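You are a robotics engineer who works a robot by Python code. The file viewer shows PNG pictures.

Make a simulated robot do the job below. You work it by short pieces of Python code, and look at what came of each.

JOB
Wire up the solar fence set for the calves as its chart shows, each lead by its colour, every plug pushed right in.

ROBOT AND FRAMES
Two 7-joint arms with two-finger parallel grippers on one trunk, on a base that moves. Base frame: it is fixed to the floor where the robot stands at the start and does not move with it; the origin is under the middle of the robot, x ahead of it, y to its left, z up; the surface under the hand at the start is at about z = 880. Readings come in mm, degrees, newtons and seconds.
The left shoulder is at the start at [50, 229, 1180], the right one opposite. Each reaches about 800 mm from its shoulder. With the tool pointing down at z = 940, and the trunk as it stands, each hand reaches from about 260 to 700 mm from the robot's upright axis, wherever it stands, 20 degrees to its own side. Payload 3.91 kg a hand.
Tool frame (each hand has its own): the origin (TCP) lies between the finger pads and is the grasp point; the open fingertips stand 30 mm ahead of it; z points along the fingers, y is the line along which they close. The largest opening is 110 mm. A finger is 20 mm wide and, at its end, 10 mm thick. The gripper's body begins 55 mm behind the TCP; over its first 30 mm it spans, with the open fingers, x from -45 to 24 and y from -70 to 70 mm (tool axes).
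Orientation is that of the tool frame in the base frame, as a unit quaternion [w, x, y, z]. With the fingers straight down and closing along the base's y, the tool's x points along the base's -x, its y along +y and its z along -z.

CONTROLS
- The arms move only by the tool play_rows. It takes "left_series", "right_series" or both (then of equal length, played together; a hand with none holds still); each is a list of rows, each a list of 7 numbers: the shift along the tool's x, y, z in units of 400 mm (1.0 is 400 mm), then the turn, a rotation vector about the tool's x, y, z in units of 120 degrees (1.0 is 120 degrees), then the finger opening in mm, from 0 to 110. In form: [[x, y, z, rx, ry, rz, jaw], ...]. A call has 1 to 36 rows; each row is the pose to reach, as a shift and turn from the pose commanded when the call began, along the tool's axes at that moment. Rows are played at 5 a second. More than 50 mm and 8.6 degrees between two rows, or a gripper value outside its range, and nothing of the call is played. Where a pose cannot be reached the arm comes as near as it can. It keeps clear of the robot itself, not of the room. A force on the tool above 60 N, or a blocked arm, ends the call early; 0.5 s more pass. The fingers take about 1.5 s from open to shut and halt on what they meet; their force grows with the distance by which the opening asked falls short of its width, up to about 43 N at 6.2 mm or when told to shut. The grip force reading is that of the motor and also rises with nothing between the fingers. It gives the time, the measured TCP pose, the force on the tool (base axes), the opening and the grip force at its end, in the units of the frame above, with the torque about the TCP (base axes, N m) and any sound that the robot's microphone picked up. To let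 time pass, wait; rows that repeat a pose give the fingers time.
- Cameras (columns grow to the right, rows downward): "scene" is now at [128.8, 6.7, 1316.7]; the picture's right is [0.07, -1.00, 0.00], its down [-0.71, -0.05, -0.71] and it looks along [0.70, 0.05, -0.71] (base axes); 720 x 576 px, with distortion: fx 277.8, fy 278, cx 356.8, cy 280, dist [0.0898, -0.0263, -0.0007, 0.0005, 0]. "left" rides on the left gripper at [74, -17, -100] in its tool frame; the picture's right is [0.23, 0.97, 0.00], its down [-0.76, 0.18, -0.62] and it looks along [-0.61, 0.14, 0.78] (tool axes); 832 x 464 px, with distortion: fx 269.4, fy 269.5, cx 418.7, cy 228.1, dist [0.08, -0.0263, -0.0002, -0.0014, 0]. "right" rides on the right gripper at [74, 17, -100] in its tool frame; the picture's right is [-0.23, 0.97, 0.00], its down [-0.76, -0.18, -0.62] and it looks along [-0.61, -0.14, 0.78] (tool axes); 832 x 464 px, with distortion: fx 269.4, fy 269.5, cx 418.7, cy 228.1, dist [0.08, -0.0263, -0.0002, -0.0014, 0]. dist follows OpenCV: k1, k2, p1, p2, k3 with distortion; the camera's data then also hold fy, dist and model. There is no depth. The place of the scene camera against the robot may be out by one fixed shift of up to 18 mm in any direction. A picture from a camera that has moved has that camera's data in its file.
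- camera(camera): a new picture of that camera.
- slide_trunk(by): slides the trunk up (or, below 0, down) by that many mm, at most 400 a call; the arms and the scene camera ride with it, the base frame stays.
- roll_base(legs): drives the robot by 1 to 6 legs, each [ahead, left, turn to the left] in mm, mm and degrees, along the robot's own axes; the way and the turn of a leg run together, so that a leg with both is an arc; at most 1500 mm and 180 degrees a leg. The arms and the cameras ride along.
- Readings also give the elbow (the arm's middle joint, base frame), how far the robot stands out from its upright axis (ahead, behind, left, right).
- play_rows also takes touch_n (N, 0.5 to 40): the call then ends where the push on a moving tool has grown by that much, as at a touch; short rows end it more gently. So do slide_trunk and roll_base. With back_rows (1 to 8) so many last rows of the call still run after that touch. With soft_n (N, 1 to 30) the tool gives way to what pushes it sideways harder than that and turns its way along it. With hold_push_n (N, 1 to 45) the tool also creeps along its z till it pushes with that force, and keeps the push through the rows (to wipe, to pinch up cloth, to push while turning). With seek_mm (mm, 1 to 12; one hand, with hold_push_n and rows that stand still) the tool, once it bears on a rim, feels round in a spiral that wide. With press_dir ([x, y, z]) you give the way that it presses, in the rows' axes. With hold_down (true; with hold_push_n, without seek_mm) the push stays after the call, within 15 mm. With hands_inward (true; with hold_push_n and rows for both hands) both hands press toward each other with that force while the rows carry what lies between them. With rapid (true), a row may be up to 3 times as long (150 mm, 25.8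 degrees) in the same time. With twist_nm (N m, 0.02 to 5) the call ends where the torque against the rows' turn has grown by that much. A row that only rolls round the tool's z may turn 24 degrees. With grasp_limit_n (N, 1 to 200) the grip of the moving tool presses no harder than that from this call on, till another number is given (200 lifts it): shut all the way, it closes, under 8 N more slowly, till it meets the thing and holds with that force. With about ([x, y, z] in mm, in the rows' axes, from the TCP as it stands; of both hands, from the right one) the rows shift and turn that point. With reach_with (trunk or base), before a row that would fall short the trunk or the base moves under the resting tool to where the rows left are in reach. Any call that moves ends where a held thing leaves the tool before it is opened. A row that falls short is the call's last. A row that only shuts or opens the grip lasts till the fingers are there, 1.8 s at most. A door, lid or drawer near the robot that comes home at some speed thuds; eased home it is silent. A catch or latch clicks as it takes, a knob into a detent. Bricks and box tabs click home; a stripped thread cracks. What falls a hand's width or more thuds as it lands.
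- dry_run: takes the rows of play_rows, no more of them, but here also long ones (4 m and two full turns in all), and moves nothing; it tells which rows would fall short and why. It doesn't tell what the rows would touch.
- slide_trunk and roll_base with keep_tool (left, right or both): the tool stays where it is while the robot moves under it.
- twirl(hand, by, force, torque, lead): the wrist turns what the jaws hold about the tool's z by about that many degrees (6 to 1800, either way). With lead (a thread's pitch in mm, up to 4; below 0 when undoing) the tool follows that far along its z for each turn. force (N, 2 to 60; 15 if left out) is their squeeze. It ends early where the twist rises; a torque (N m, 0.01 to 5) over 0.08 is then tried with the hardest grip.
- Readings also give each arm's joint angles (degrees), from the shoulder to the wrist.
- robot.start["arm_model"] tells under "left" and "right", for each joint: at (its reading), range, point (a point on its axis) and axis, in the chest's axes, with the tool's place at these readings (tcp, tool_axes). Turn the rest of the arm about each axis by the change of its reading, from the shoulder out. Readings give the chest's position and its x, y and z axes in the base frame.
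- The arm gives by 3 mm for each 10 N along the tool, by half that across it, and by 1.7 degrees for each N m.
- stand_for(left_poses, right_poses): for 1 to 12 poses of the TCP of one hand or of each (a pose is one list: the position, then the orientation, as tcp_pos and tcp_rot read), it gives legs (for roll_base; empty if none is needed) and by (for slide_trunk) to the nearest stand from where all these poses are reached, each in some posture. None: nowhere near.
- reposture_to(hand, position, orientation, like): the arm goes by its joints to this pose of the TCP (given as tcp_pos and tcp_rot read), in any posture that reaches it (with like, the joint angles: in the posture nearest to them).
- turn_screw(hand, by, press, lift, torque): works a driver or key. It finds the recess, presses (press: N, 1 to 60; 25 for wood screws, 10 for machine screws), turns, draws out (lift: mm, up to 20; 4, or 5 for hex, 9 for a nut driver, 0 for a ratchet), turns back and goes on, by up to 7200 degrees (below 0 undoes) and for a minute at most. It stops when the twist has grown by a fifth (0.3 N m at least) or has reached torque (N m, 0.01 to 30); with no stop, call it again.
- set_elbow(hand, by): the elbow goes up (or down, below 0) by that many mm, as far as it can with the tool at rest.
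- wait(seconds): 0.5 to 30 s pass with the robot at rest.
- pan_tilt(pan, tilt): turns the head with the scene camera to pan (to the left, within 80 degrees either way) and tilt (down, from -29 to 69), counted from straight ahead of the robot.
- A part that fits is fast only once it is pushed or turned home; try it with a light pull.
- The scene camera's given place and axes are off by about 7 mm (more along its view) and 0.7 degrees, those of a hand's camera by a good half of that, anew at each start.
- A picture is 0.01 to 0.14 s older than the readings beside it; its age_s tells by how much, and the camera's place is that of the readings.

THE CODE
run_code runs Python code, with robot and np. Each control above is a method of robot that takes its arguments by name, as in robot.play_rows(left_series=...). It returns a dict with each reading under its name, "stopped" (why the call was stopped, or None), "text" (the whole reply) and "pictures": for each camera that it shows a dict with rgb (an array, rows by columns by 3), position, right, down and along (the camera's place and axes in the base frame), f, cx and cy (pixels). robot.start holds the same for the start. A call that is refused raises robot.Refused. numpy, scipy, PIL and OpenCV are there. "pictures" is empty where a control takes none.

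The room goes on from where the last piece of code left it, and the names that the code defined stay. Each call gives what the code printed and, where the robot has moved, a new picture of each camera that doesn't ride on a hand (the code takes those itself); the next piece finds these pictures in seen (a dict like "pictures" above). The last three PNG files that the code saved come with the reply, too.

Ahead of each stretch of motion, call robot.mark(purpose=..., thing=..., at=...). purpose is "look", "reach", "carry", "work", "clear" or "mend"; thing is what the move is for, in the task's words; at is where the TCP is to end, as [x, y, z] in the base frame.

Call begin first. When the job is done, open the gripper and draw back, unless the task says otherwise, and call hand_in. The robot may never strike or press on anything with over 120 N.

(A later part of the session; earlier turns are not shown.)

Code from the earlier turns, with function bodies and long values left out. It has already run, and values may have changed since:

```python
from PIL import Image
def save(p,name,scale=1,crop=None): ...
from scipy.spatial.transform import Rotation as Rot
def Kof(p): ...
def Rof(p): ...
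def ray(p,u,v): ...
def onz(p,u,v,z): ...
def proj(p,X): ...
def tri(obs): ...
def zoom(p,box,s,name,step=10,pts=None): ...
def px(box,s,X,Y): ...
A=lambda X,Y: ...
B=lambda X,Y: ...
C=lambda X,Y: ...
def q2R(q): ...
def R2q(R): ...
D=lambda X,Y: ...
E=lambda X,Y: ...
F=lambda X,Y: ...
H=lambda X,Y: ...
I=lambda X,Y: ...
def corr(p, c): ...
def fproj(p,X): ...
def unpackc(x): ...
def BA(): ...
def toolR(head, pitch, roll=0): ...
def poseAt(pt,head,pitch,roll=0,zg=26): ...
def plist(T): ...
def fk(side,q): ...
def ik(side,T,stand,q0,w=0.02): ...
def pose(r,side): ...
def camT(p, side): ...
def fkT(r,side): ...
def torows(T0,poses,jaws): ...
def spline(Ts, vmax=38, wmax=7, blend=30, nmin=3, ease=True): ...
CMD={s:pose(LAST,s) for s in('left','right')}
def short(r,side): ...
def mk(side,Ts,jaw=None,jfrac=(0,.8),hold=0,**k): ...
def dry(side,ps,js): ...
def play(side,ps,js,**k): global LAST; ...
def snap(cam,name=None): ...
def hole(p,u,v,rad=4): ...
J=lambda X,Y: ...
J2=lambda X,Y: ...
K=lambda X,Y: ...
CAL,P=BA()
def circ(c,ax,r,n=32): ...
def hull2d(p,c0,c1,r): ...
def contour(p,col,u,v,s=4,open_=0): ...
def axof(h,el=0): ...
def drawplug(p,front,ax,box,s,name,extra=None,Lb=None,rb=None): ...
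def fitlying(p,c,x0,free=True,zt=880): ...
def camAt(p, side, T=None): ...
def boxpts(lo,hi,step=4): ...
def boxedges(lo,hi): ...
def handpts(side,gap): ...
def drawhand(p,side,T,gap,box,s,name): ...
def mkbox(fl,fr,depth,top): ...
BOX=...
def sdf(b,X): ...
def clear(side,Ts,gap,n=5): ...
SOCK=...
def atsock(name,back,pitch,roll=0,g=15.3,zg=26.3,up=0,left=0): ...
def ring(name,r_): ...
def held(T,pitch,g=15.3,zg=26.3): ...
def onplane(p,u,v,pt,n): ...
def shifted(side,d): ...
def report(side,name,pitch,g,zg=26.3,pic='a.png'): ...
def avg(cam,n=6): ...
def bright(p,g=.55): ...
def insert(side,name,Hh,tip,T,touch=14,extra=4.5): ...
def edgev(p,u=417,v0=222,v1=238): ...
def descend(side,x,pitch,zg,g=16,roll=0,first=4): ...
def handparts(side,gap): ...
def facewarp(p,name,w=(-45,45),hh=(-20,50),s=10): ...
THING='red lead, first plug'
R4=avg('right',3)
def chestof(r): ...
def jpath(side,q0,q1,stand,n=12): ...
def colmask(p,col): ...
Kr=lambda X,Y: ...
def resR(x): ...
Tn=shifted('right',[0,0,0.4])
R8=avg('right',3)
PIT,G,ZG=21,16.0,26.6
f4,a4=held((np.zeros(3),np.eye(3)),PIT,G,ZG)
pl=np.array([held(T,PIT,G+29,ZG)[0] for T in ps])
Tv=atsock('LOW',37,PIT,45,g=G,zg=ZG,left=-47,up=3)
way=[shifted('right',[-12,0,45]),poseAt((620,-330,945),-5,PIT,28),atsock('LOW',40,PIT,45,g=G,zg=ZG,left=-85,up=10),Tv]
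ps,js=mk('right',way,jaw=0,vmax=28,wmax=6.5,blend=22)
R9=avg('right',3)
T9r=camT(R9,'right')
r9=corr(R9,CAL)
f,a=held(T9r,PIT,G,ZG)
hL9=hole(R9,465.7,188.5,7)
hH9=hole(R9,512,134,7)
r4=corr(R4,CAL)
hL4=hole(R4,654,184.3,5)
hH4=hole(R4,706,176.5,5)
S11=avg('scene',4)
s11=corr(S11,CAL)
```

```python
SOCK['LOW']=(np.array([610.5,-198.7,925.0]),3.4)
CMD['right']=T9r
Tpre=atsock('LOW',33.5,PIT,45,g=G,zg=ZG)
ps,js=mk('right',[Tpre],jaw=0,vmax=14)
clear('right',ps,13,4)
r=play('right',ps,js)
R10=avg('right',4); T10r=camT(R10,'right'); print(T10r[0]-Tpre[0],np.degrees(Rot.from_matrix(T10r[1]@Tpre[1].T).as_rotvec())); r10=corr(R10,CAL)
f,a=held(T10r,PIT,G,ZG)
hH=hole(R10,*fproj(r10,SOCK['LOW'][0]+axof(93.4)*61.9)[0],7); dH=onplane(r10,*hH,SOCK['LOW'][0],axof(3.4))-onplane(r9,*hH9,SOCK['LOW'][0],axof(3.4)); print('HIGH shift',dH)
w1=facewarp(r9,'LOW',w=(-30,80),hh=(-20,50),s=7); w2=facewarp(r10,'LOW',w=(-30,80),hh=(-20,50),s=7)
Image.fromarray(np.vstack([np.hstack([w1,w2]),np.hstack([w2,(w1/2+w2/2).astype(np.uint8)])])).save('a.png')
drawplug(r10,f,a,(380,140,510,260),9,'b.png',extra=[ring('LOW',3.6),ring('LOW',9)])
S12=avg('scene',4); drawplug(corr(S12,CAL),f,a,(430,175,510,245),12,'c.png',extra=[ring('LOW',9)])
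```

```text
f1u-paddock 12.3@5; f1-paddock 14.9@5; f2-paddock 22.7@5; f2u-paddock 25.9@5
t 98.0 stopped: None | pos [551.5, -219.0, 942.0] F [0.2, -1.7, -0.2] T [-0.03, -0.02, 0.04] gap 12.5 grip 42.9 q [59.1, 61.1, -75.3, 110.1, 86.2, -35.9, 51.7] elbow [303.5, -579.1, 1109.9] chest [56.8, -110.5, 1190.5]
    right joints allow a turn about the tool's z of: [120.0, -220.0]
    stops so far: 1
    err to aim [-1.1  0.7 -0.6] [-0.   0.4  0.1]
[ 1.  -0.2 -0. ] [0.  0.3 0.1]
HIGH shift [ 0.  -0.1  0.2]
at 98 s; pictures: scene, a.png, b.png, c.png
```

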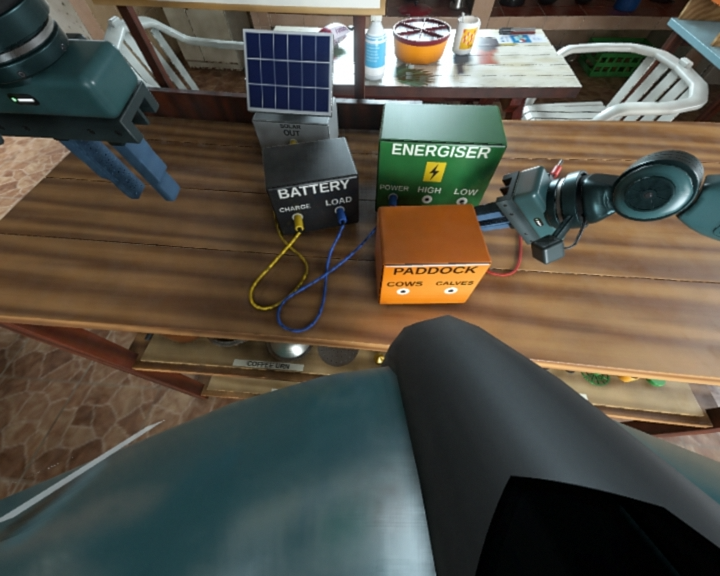

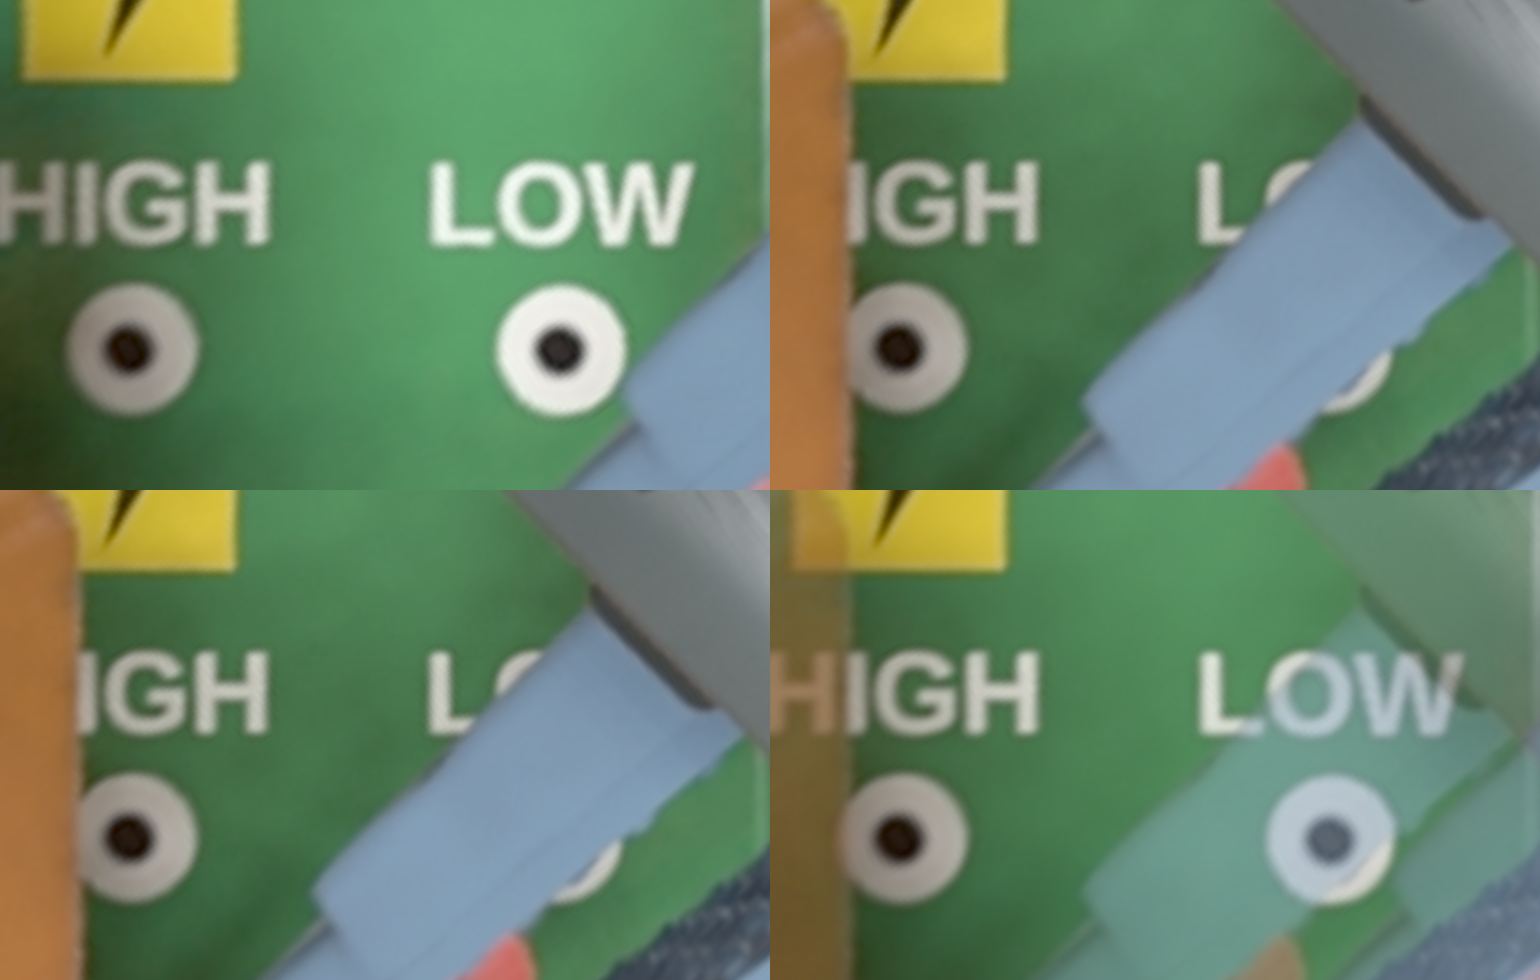

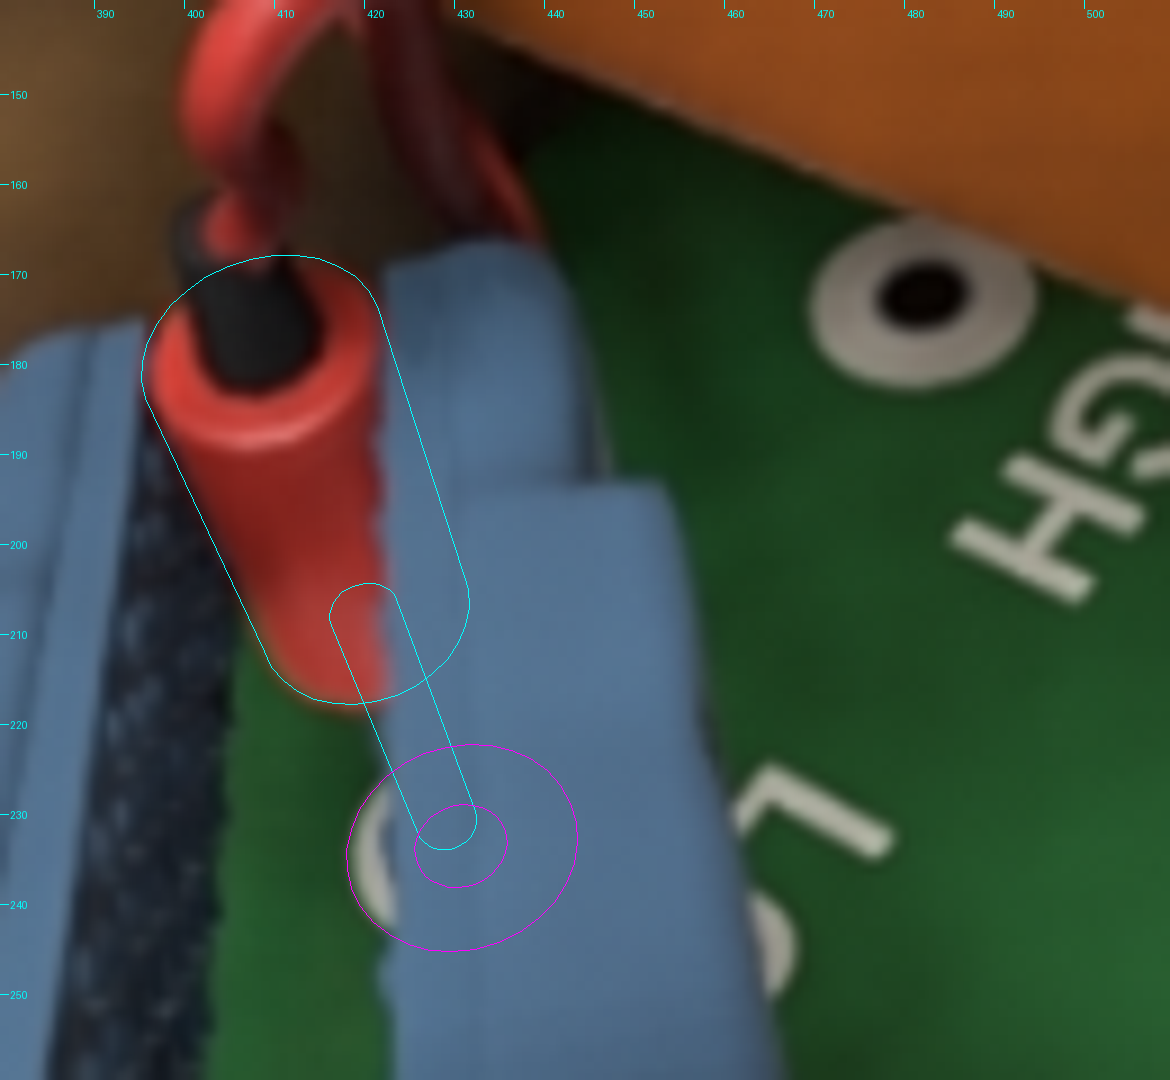

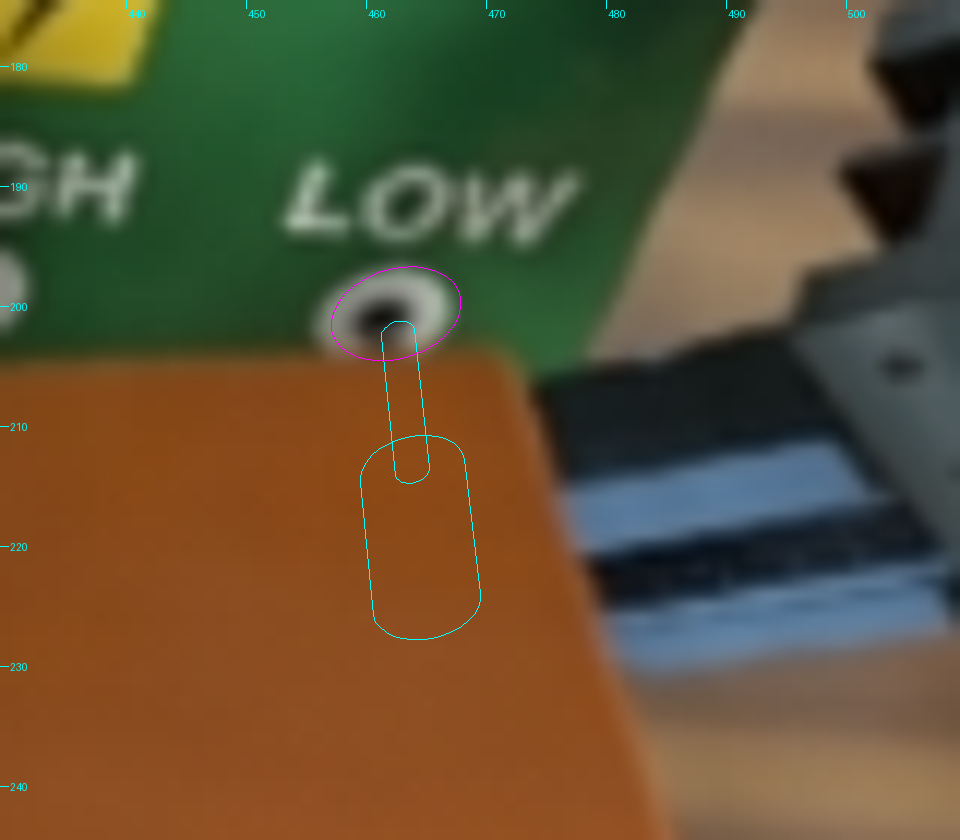

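```python
ax=axof(3.4); tip=f+a*29; d=SOCK['LOW'][0]+[0,-.1,.2]-tip; along=d@ax; lat=d-along*ax; print(along,lat)
robot.mark(purpose='work',thing='red plug into ENERGISER LOW',at=[float(x) for x in T10r[0]+d+ax*29])
Rk=CMD['right'][1]
ps=[shifted('right',lat+ax*t) for t in [1.5,3,4.5,6,8,10.5,13,16,19,22]]
r=play('right',ps,[0]*len(ps),touch_n=7); CMD['right']=(CMD['right'][0],Rk)
R11,T11r=report('right','LOW',PIT,G,ZG)
```

```text
3.6076539805453502 [-0.   0.1  0.5]
t 100.3 stopped: None | pos [571.6, -216.7, 943.1] F [-4.7, -1.3, 1.2] T [-0.01, 0.02, 0.05] gap 12.5 grip 43.4 q [59.7, 58.3, -74.3, 105.2, 89.7, -37.6, 47.7] elbow [315.2, -567.4, 1101.2] chest [55.0, -111.5, 1190.5]
    right joints allow a turn about the tool's z of: [120.0, -220.0]
    stops so far: 1
    err to aim [-3.   1.6  0. ] [0.2 0.4 0.3]
body front to face: cam 14.8, tcp 14.6 left 0.4 up 1.0 push 4.8
at 100 s; pictures: scene, a.png
```

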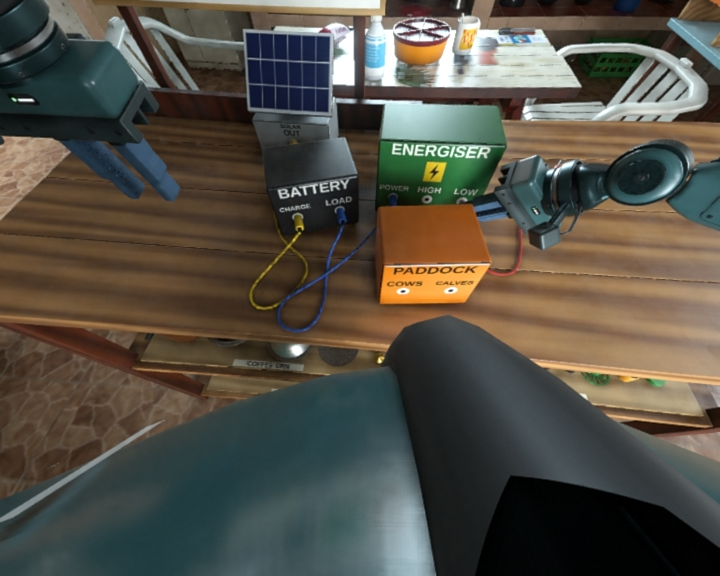

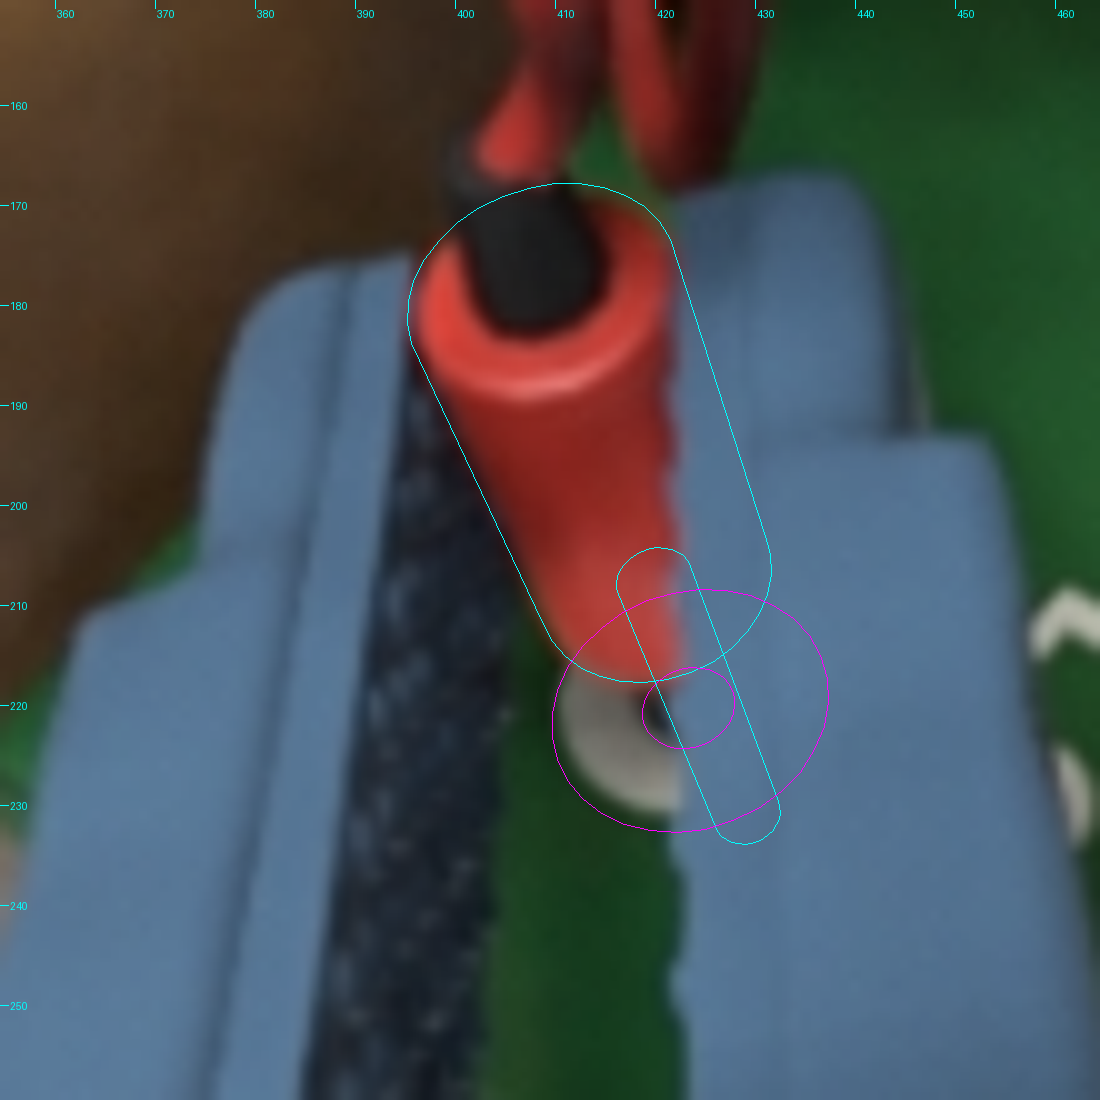

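```python
ps=[shifted('right',ax*t) for t in [2.5,5.5,8.5,11,13]+list(np.arange(14.6,28,1.6))]
r=play('right',ps,[0]*len(ps),touch_n=9); CMD['right']=(CMD['right'][0],Rk)
R12,T12r=report('right','LOW',PIT,G,ZG); R12=avg('right',3); edgev(R12,417,212,228)
```

```text
t 102.6 stopped: stopped in row 9 (right hand): the force on the tool changed by as much as was asked; the commanded pose now lies on the row's line, as far along as the tool got | pos [583.7, -217.5, 942.5] F [-4.0, -1.3, 1.3] T [-0.02, -0.03, -0.01] gap 12.5 grip 42.8 q [60.0, 56.6, -73.5, 102.0, 91.7, -38.8, 45.0] elbow [322.4, -562.4, 1100.5] chest [55.4, -111.6, 1190.5]
    right joints allow a turn about the tool's z of: [120.0, -210.0]
    heard: snap
    stops so far: 1
    stopped in row 9 (right hand): the force on the tool changed by as much as was asked; the commanded pose now lies on the row's line, as far along as the tool got
    err to aim [-18.2  -0.8  -0.6] [0.2 0.5 0.6]
body front to face: cam 2.0, tcp 2.7 left 0.6 up 0.1 push 4.1
212:143,50,44 213:138,47,41 214:132,43,37 215:125,40,35 216:115,41,35 217:109,56,50 218:116,88,82 219:113,106,98 220:97,101,90 221:52,65,50 222:24,45,24 223:21,45,22 224:19,46,22 225:18,46,22 226:17,47,22 227:16,47,22
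at 103 s; pictures: scene, a.png
```

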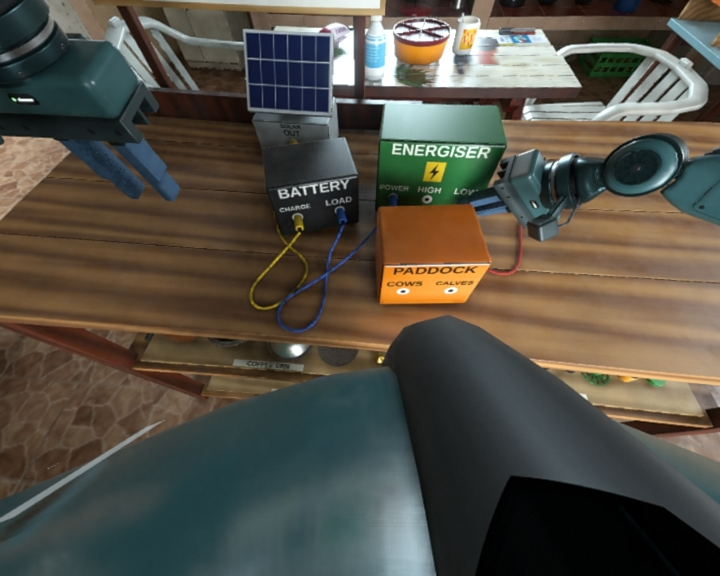

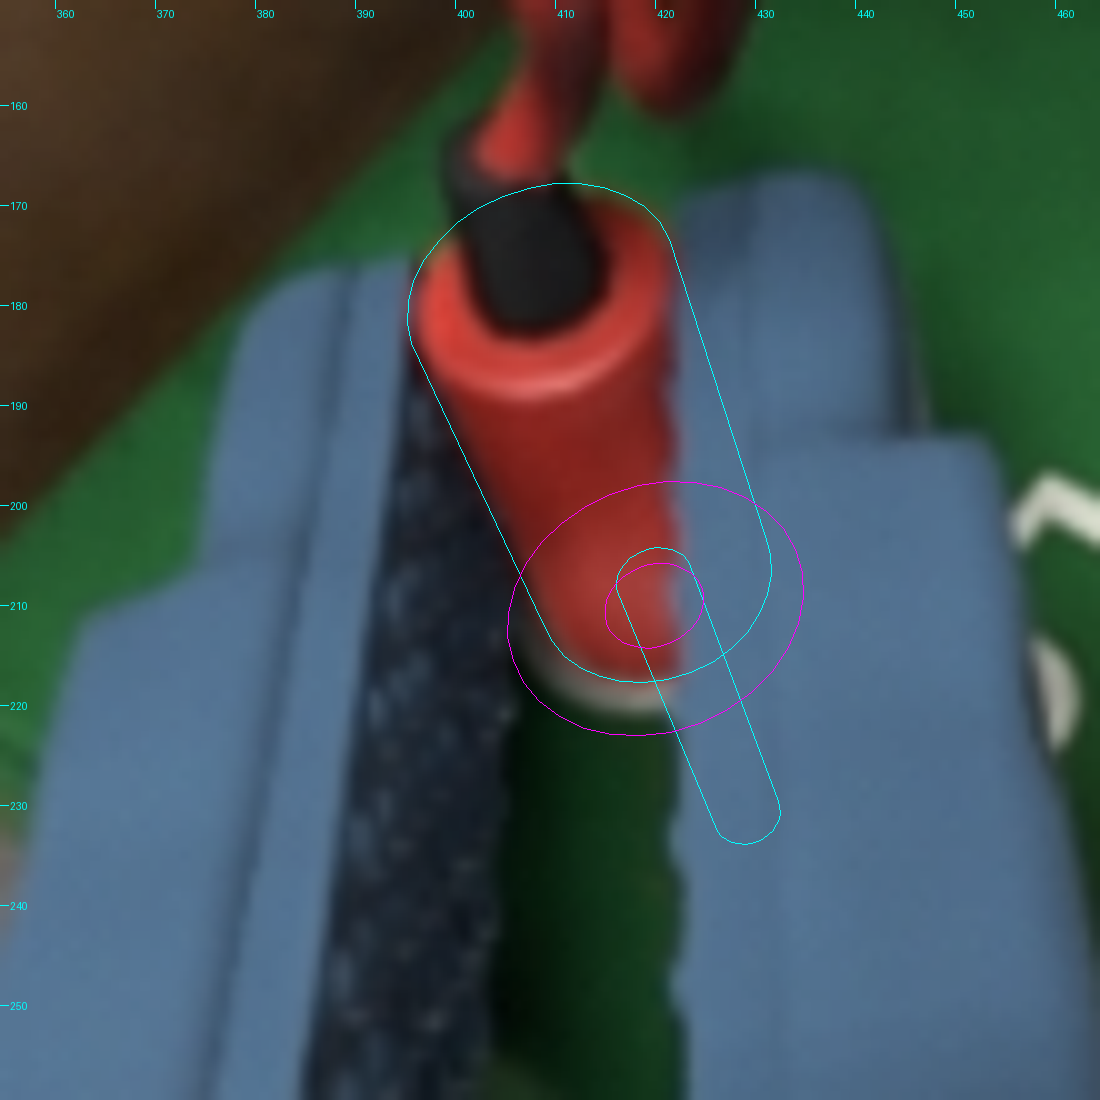

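```python
robot.mark(purpose='work',thing='red plug in ENERGISER LOW, light pull',at=[float(x) for x in T12r[0]])
r=play('right',[shifted('right',-ax*t) for t in (1.8,3.2,3.2,3.2)],[0]*4)
edgev(avg('right',3),417,212,228)
drawplug(corr(S12,CAL),[783,-404.8,887],axof(-25),(525,145,585,195),14,'a.png')
```

```text
t 103.4 stopped: None | pos [583.3, -217.1, 942.1] F [4.9, 1.1, -0.9] T [0.02, -0.03, -0.01] gap 12.5 grip 42.8 q [59.7, 57.0, -73.6, 102.9, 90.2, -37.8, 46.4] elbow [317.3, -561.6, 1103.8] chest [57.8, -111.6, 1190.8]
    left_mean force: [0.08, -0.02, -0.27]
    right_mean force: [2.62, 1.0, -1.06]
    right joints allow a turn about the tool's z of: [120.0, -220.0]
    stops so far: 1
    err to aim [ 2.8  0.6 -0.4] [ 0.4 -0.   0. ]
212:144,51,46 213:139,48,43 214:133,45,40 215:124,41,36 216:113,41,36 217:108,56,51 218:118,91,85 219:116,106,100 220:106,107,98 221:68,79,66 222:31,50,31 223:21,45,22 224:20,46,22 225:18,45,21 226:17,45,21 227:16,45,21
at 103 s; pictures: scene, a.png
```

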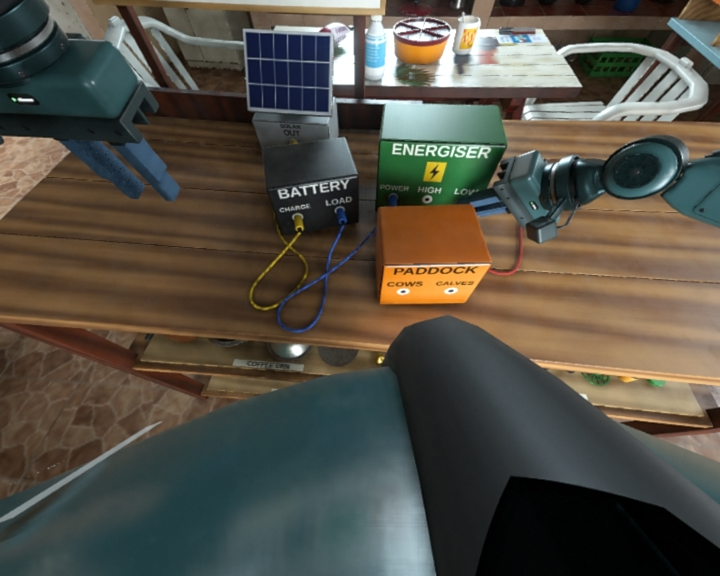

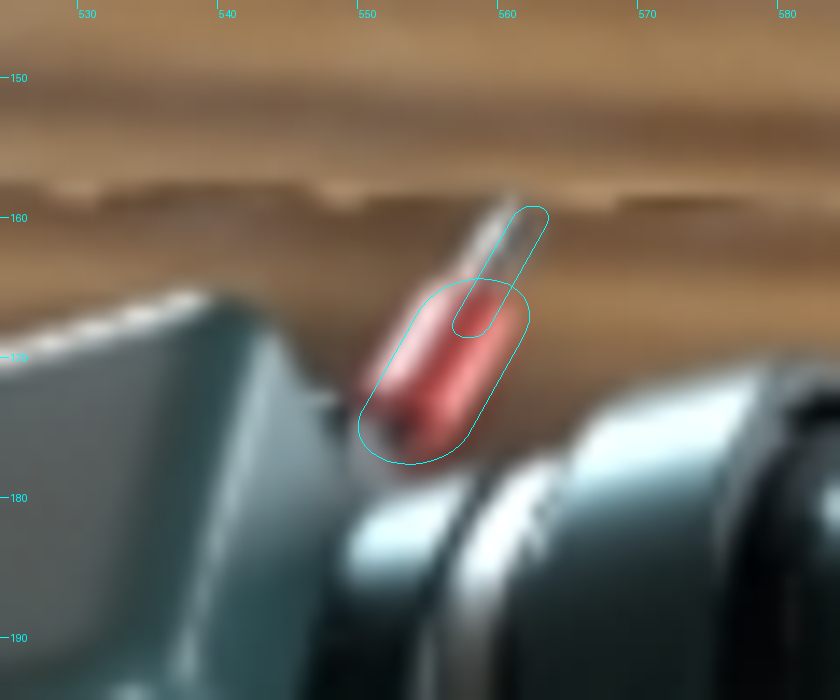

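```python
robot.mark(purpose='clear',thing='red plug in ENERGISER LOW',at=[float(x) for x in CMD['right'][0]-CMD['right'][1][:,2]*50])
r=play('right',[shifted('right',ax*3.5),shifted('right',ax*3.5)],[0,28])
Th=poseAt(np.array([783,-404.8,887+45])-axof(-25)*16.5,-25,16,zg=26.2)
ps,js=mk('right',[shifted('right',-CMD['right'][1][:,2]*55),poseAt((630,-335,985),-10,19,22),(Th[0]+[-25,8,22],Th[1]),Th],jaw=33,vmax=36,wmax=7,blend=22)
clear('right',ps,30,6)
d=robot.dry_run(right_series=torows(CMD['right'],ps,js))['text']; print(d)
THING='red lead, second plug'
if 'every row is in reach' in d:
    robot.mark(purpose='reach',thing=THING,at=[float(x) for x in Th[0]])
    r=play('right',ps,js)
    R13=avg('right',3); T13r=camT(R13,'right'); print(T13r[0]-Th[0]); r13=corr(R13,CAL)
    uv=fproj(r13,np.array([783,-404.8,887])-axof(-25)*13)[0]
    x,e=fitlying(r13,contour(R13,'red',*uv,open_=9),[783,-404.8,-25,24,7.5],free=True); print(x,e)
    drawplug(r13,[x[0],x[1],887],axof(x[2]),(350,95,470,215),9,'a.png')
```

```text
t 104.1 stopped: None | pos [585.5, -217.0, 942.8] F [-0.1, -1.0, 0.3] T [0.04, 0.0, 0.01] gap 28.4 grip 0.1 q [59.9, 56.5, -73.5, 102.1, 90.8, -38.5, 46.1] elbow [320.7, -560.8, 1098.6] chest [57.3, -111.7, 1190.8]
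    right joints allow a turn about the tool's z of: [120.0, -210.0]
    stops so far: 1
    err to aim [1.5 0.5 0.3] [0.2 0.5 0.1]
f1-energiser 11.9@0; f2-energiser 12.1@0; f1u-energiser 17.5@0; f2u-energiser 17.7@0; bump-energiser 26.9@0; body-energiser 28.7@0
every row is in reach
t 107.1 stopped: None | pos [763.9, -392.6, 956.6] F [-0.7, 0.8, 0.2] T [0.01, 0.02, -0.01] gap 32.2 grip 0.1 q [81.7, 27.8, -79.8, 37.5, 70.0, -76.2, 41.6] elbow [421.8, -430.1, 1157.7] chest [56.2, -111.8, 1191.0]
    right joints allow a turn about the tool's z of: [130.0, -210.0]
    stops so far: 1
    err to aim [ 2.4  2.2 -0.6] [-0.1  0.4  0. ]
[1.6 0.7 0. ]
[ 781.3 -403.7  -25.1   24.     7.5] 0.11164435712123577
at 107 s; pictures: scene, a.png
```

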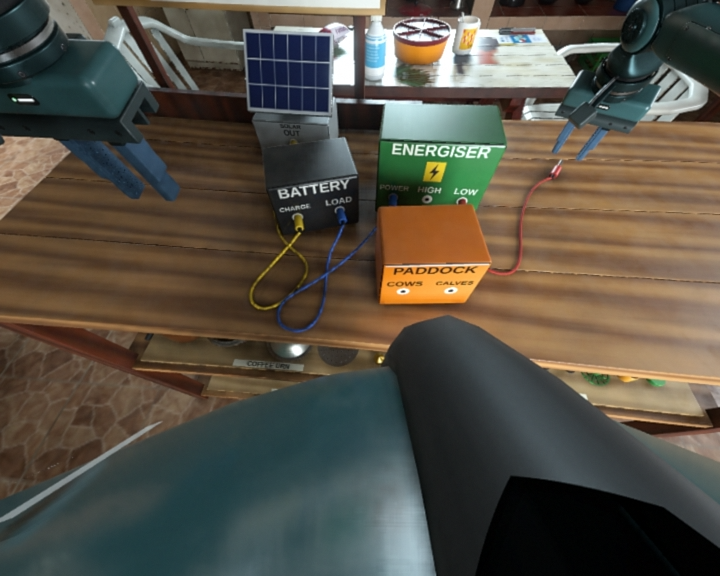

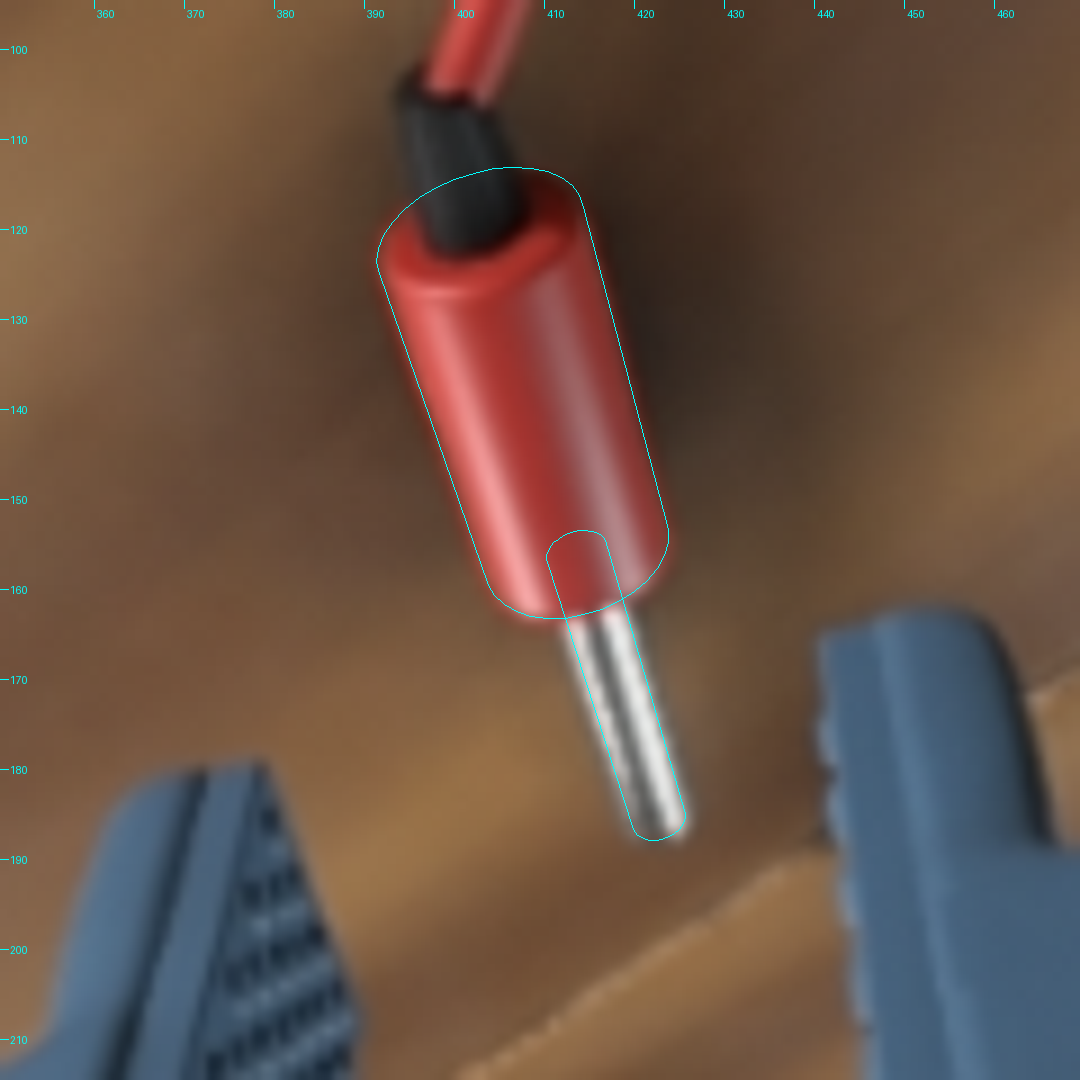

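```python
CMD['right']=T13r; x=x[:3]
R14,T14r=descend('right',x,16,26.2,g=16.5); r14=corr(R14,CAL)
x9,e=fitlying(r14,contour(R14,'red',412,195,open_=12),list(x)+[24,7.5],free=True); print(x9,e)
gp=T14r[0]+T14r[1]@[0,0,26.2]; d=np.array([x9[0],x9[1],887])-gp
fa,lf=d@axof(x[2]),d@axof(x[2]+90); print('front ahead of finger centre',fa,'left',lf,'up',d[2])
drawplug(r14,[x9[0],x9[1],887],axof(x9[2]),(355,145,475,265),9,'b.png')
if abs(lf)<2.5 and 14.5<fa<19:
    Tn=shifted('right',axof(x[2]+90)*lf*.7+[0,0,0.4])
    r=play('right',[Tn,Tn],[24,0])
    R15=avg('right',3); PIT,G,ZG=16,fa,26.1
    f4,a4=held((np.zeros(3),np.eye(3)),PIT,G,ZG)
    drawplug(camAt(R15,'right'),f4,a4,(375,150,465,245),12,'a.png')
    for roll in (0,-12,-22):
        way=[shifted('right',[-18,0,55]),poseAt((560,-370,965),-8,PIT),atsock('CALVES',45,PIT,roll,g=G,zg=ZG,left=-100,up=25),atsock('CALVES',34,PIT,roll,g=G,zg=ZG),atsock('CALVES',0,PIT,roll,g=G,zg=ZG)]
        ps,js=mk('right',way,jaw=0,vmax=34,blend=15); print('roll',roll); dry('right',ps,js)
```

```text
t 108.3 stopped: None | pos [760.6, -393.2, 915.3] F [-0.1, -0.1, -0.7] T [0.0, -0.02, 0.05] gap 32.2 grip 0.2 q [77.4, 27.7, -79.4, 37.4, 68.7, -71.8, 42.5] elbow [421.2, -429.0, 1133.1] chest [56.3, -111.7, 1191.0]
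    right joints allow a turn about the tool's z of: [130.0, -210.0]
    stops so far: 1
    err to aim [ 0.8  0.4 -0.9] [-0.  -0.1  0.2]
t 109.8 stopped: stopped in row 5 (right hand): the force on the tool changed by as much as was asked; the commanded pose now lies on the row's line, as far along as the tool got | pos [760.2, -391.3, 912.4] F [-0.7, -0.5, 0.5] T [-0.02, 0.02, -0.01] gap 32.2 grip 0.2 q [77.1, 27.4, -79.3, 36.8, 68.6, -71.4, 42.3] elbow [420.6, -427.4, 1131.2] chest [56.2, -111.7, 1190.9]
    right joints allow a turn about the tool's z of: [130.0, -210.0]
    stops so far: 1
    stopped in row 5 (right hand): the force on the tool changed by as much as was asked; the commanded pose now lies on the row's line, as far along as the tool got
    err to aim [0.4 2.3 8.2] [ 0.1 -0.   0.2]
[ 1.4  0.6 -0.9] lowest corner 879.7067776181198 880.8011914699969
[ 780.6 -402.1  -24.4   20.3    7.2] 0.19927201154794716
front ahead of finger centre 14.114453737829704 left -0.030792076689368463 up 0.8534598311390482
at 110 s; pictures: scene, b.png
```

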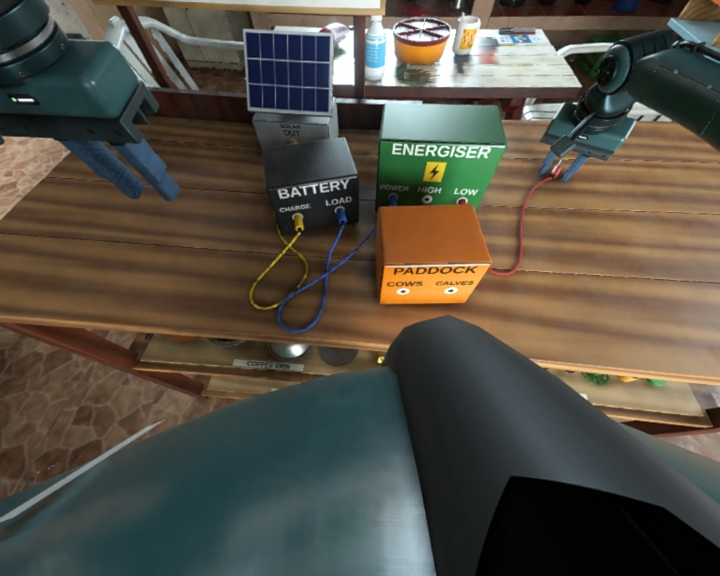

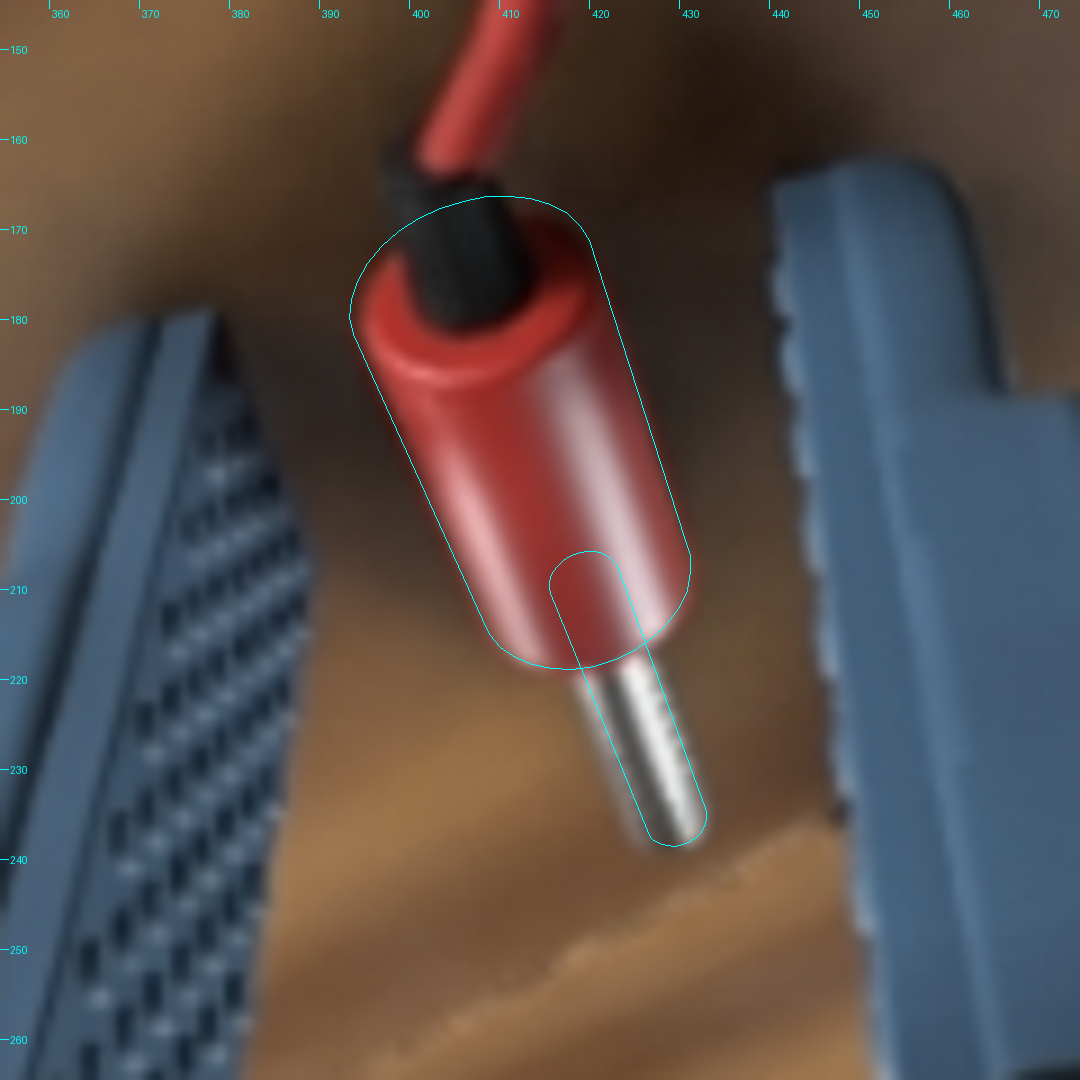

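```python
Tn=shifted('right',-axof(x[2])*1.0+[0,0,0.4])
robot.mark(purpose='reach',thing=THING,at=[float(a) for a in Tn[0]])
r=play('right',[Tn,Tn],[24,0])
R15=avg('right',3); PIT,G,ZG=16,15.8,26.1
f4,a4=held((np.zeros(3),np.eye(3)),PIT,G,ZG)
drawplug(camAt(R15,'right'),f4,a4,(375,150,465,245),12,'a.png')
SOCK['CALVES']=(np.array([415.7,-180.8,924.9]),11.2)
for roll in (10,0,-12,-22):
    way=[shifted('right',[-18,0,55]),poseAt((560,-370,965),-8,PIT),atsock('CALVES',45,PIT,roll,g=G,zg=ZG,left=-100,up=25),atsock('CALVES',34,PIT,roll,g=G,zg=ZG),atsock('CALVES',0,PIT,roll,g=G,zg=ZG)]
    ps,js=mk('right',way,jaw=0,vmax=34,blend=15); print('roll',roll); dry('right',ps,js)
```

```text
t 110.4 stopped: None | pos [759.2, -392.1, 912.1] F [-0.1, 1.2, 1.0] T [0.02, -0.03, 0.03] gap 12.3 grip 43.0 q [77.0, 28.0, -79.3, 38.0, 68.5, -71.6, 42.9] elbow [420.0, -430.6, 1129.3] chest [56.3, -111.7, 1190.9]
    right joints allow a turn about the tool's z of: [130.0, -210.0]
    stops so far: 1
    err to aim [-1.   0.5  0.4] [ 0.1 -0.   0.2]
roll 10
20 rows; right hand would fall short: row 14, 15, 16, 17, 18 (row 14: joint 4 at its end (1 is at the shoulder); short by 10.0 mm and 1.0 degrees; another posture of the arm reaches the last pose; with reach_with the robot looks for a place from which the rows are in reach)
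roll 0
20 rows; right hand would fall short: row 14, 15, 16, 17, 18 (row 14: joint 4 at its end (1 is at the shoulder); short by 16.0 mm and 1.0 degrees; another posture of the arm reaches the last pose; with reach_with the robot looks for a place from which the rows are in reach)
roll -12
20 rows; right hand would fall short: row 14, 15, 16, 17 (row 14: joint 4 at its end (1 is at the shoulder); short by 15.0 mm and 2.0 degrees; another posture of the arm reaches the last pose; with reach_with the robot looks for a place from which the rows are in reach)
roll -22
20 rows; right hand would fall short: row 14, 15 (row 14: joint 4 at its end (1 is at the shoulder); short by 7.0 mm and 1.0 degrees; another posture of the arm reaches the last pose; with reach_with the robot looks for a place from which the rows are in reach)
at 110 s; pictures: scene, a.png
```

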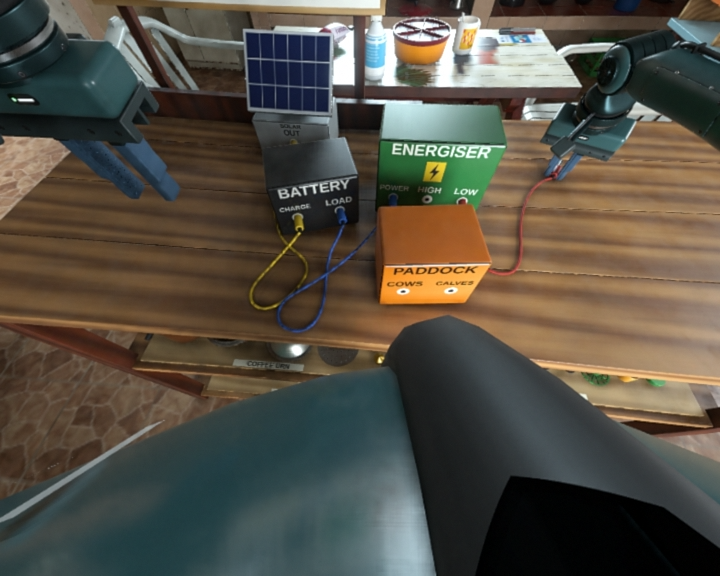

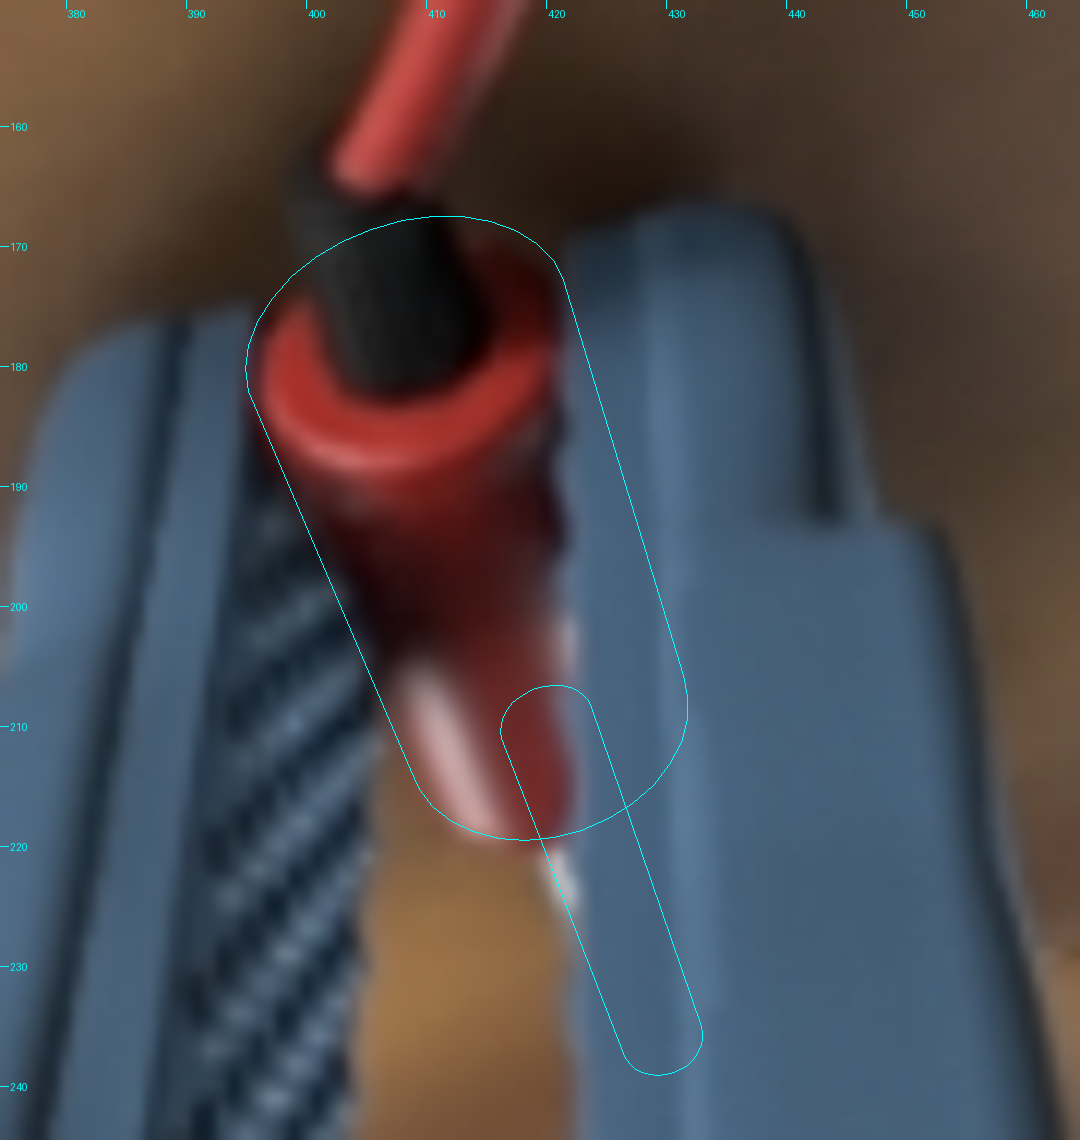

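```python
G=16.2
Tpre=atsock('CALVES',33.5,PIT,0,g=G,zg=ZG)
robot.mark(purpose='carry',thing='red lead, second plug to PADDOCK CALVES',at=[float(a) for a in Tpre[0]])
ps,js=mk('right',[shifted('right',[-10,2,42]),poseAt((680,-385,958),-18,PIT)],jaw=0,vmax=30,blend=20)
r=play('right',ps,js)
r=robot.roll_base(legs=[[-85,0,0]]); LAST=r; short(r,'right'); print(r['robot x, y, heading'])
R16=avg('right',3); CMD['right']=camT(R16,'right'); CMD['left']=camT(snap('left'),'left')
Tv=atsock('CALVES',37,PIT,0,g=G,zg=ZG,left=-32,up=4)
way=[poseAt((440,-350,958),2,PIT),atsock('CALVES',44,PIT,0,g=G,zg=ZG,left=-105,up=22),Tv]
ps,js=mk('right',way,jaw=0,vmax=30,blend=22); clear('right',ps,13,5); dry('right',ps,js)
pl=np.array([held(T,PIT,G+29,ZG)[0] for T in ps]); print('pin tip clear',{k:round(float(sdf(b,pl).min()),1) for k,b in BOX.items()})
ps2,js2=mk('right',way+[Tpre,atsock('CALVES',0,PIT,0,g=G,zg=ZG)],jaw=0,vmax=30,blend=5); dry('right',ps2,js2)
zoom(R16,(0,0,832,464),2,'a.png',40)
```

```text
t 112.3 stopped: None | pos [671.9, -382.9, 982.8] F [-0.1, 0.5, -0.7] T [0.04, 0.0, -0.02] gap 12.3 grip 42.4 q [79.3, 48.5, -77.9, 79.6, 69.5, -83.5, 54.7] elbow [368.2, -526.4, 1152.1] chest [56.6, -110.7, 1192.2]
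    right joints allow a turn about the tool's z of: [120.0, -230.0]
    stops so far: 1
    err to aim [-1.3 -0.1 -0.2] [ 0.   0.3 -0. ]
t 113.6 stopped: None | pos [587.9, -391.7, 982.8] F [0.0, 0.1, -0.4] T [-0.03, -0.04, 0.0] gap 12.3 grip 42.9 q [79.2, 48.7, -77.8, 79.9, 69.4, -83.3, 54.9] elbow [287.1, -540.8, 1155.6] chest [-27.9, -121.0, 1191.9]
    stops so far: 1
[-23.5, -119.0, 6.4]
f1-table 42.4@12; f2-table 42.4@12; f1-paddock 45.0@12; f2-paddock 45.3@12; bump-paddock 45.5@12
13 rows; every row is in reach
pin tip clear {'paddock': 10.5, 'energiser': 157.9, 'battery': 254.6, 'solar': 438.3, 'panel': 440.7, 'table': 48.9, 'chart': 481.3}
15 rows; every row is in reach
at 114 s; pictures: scene, a.png
```

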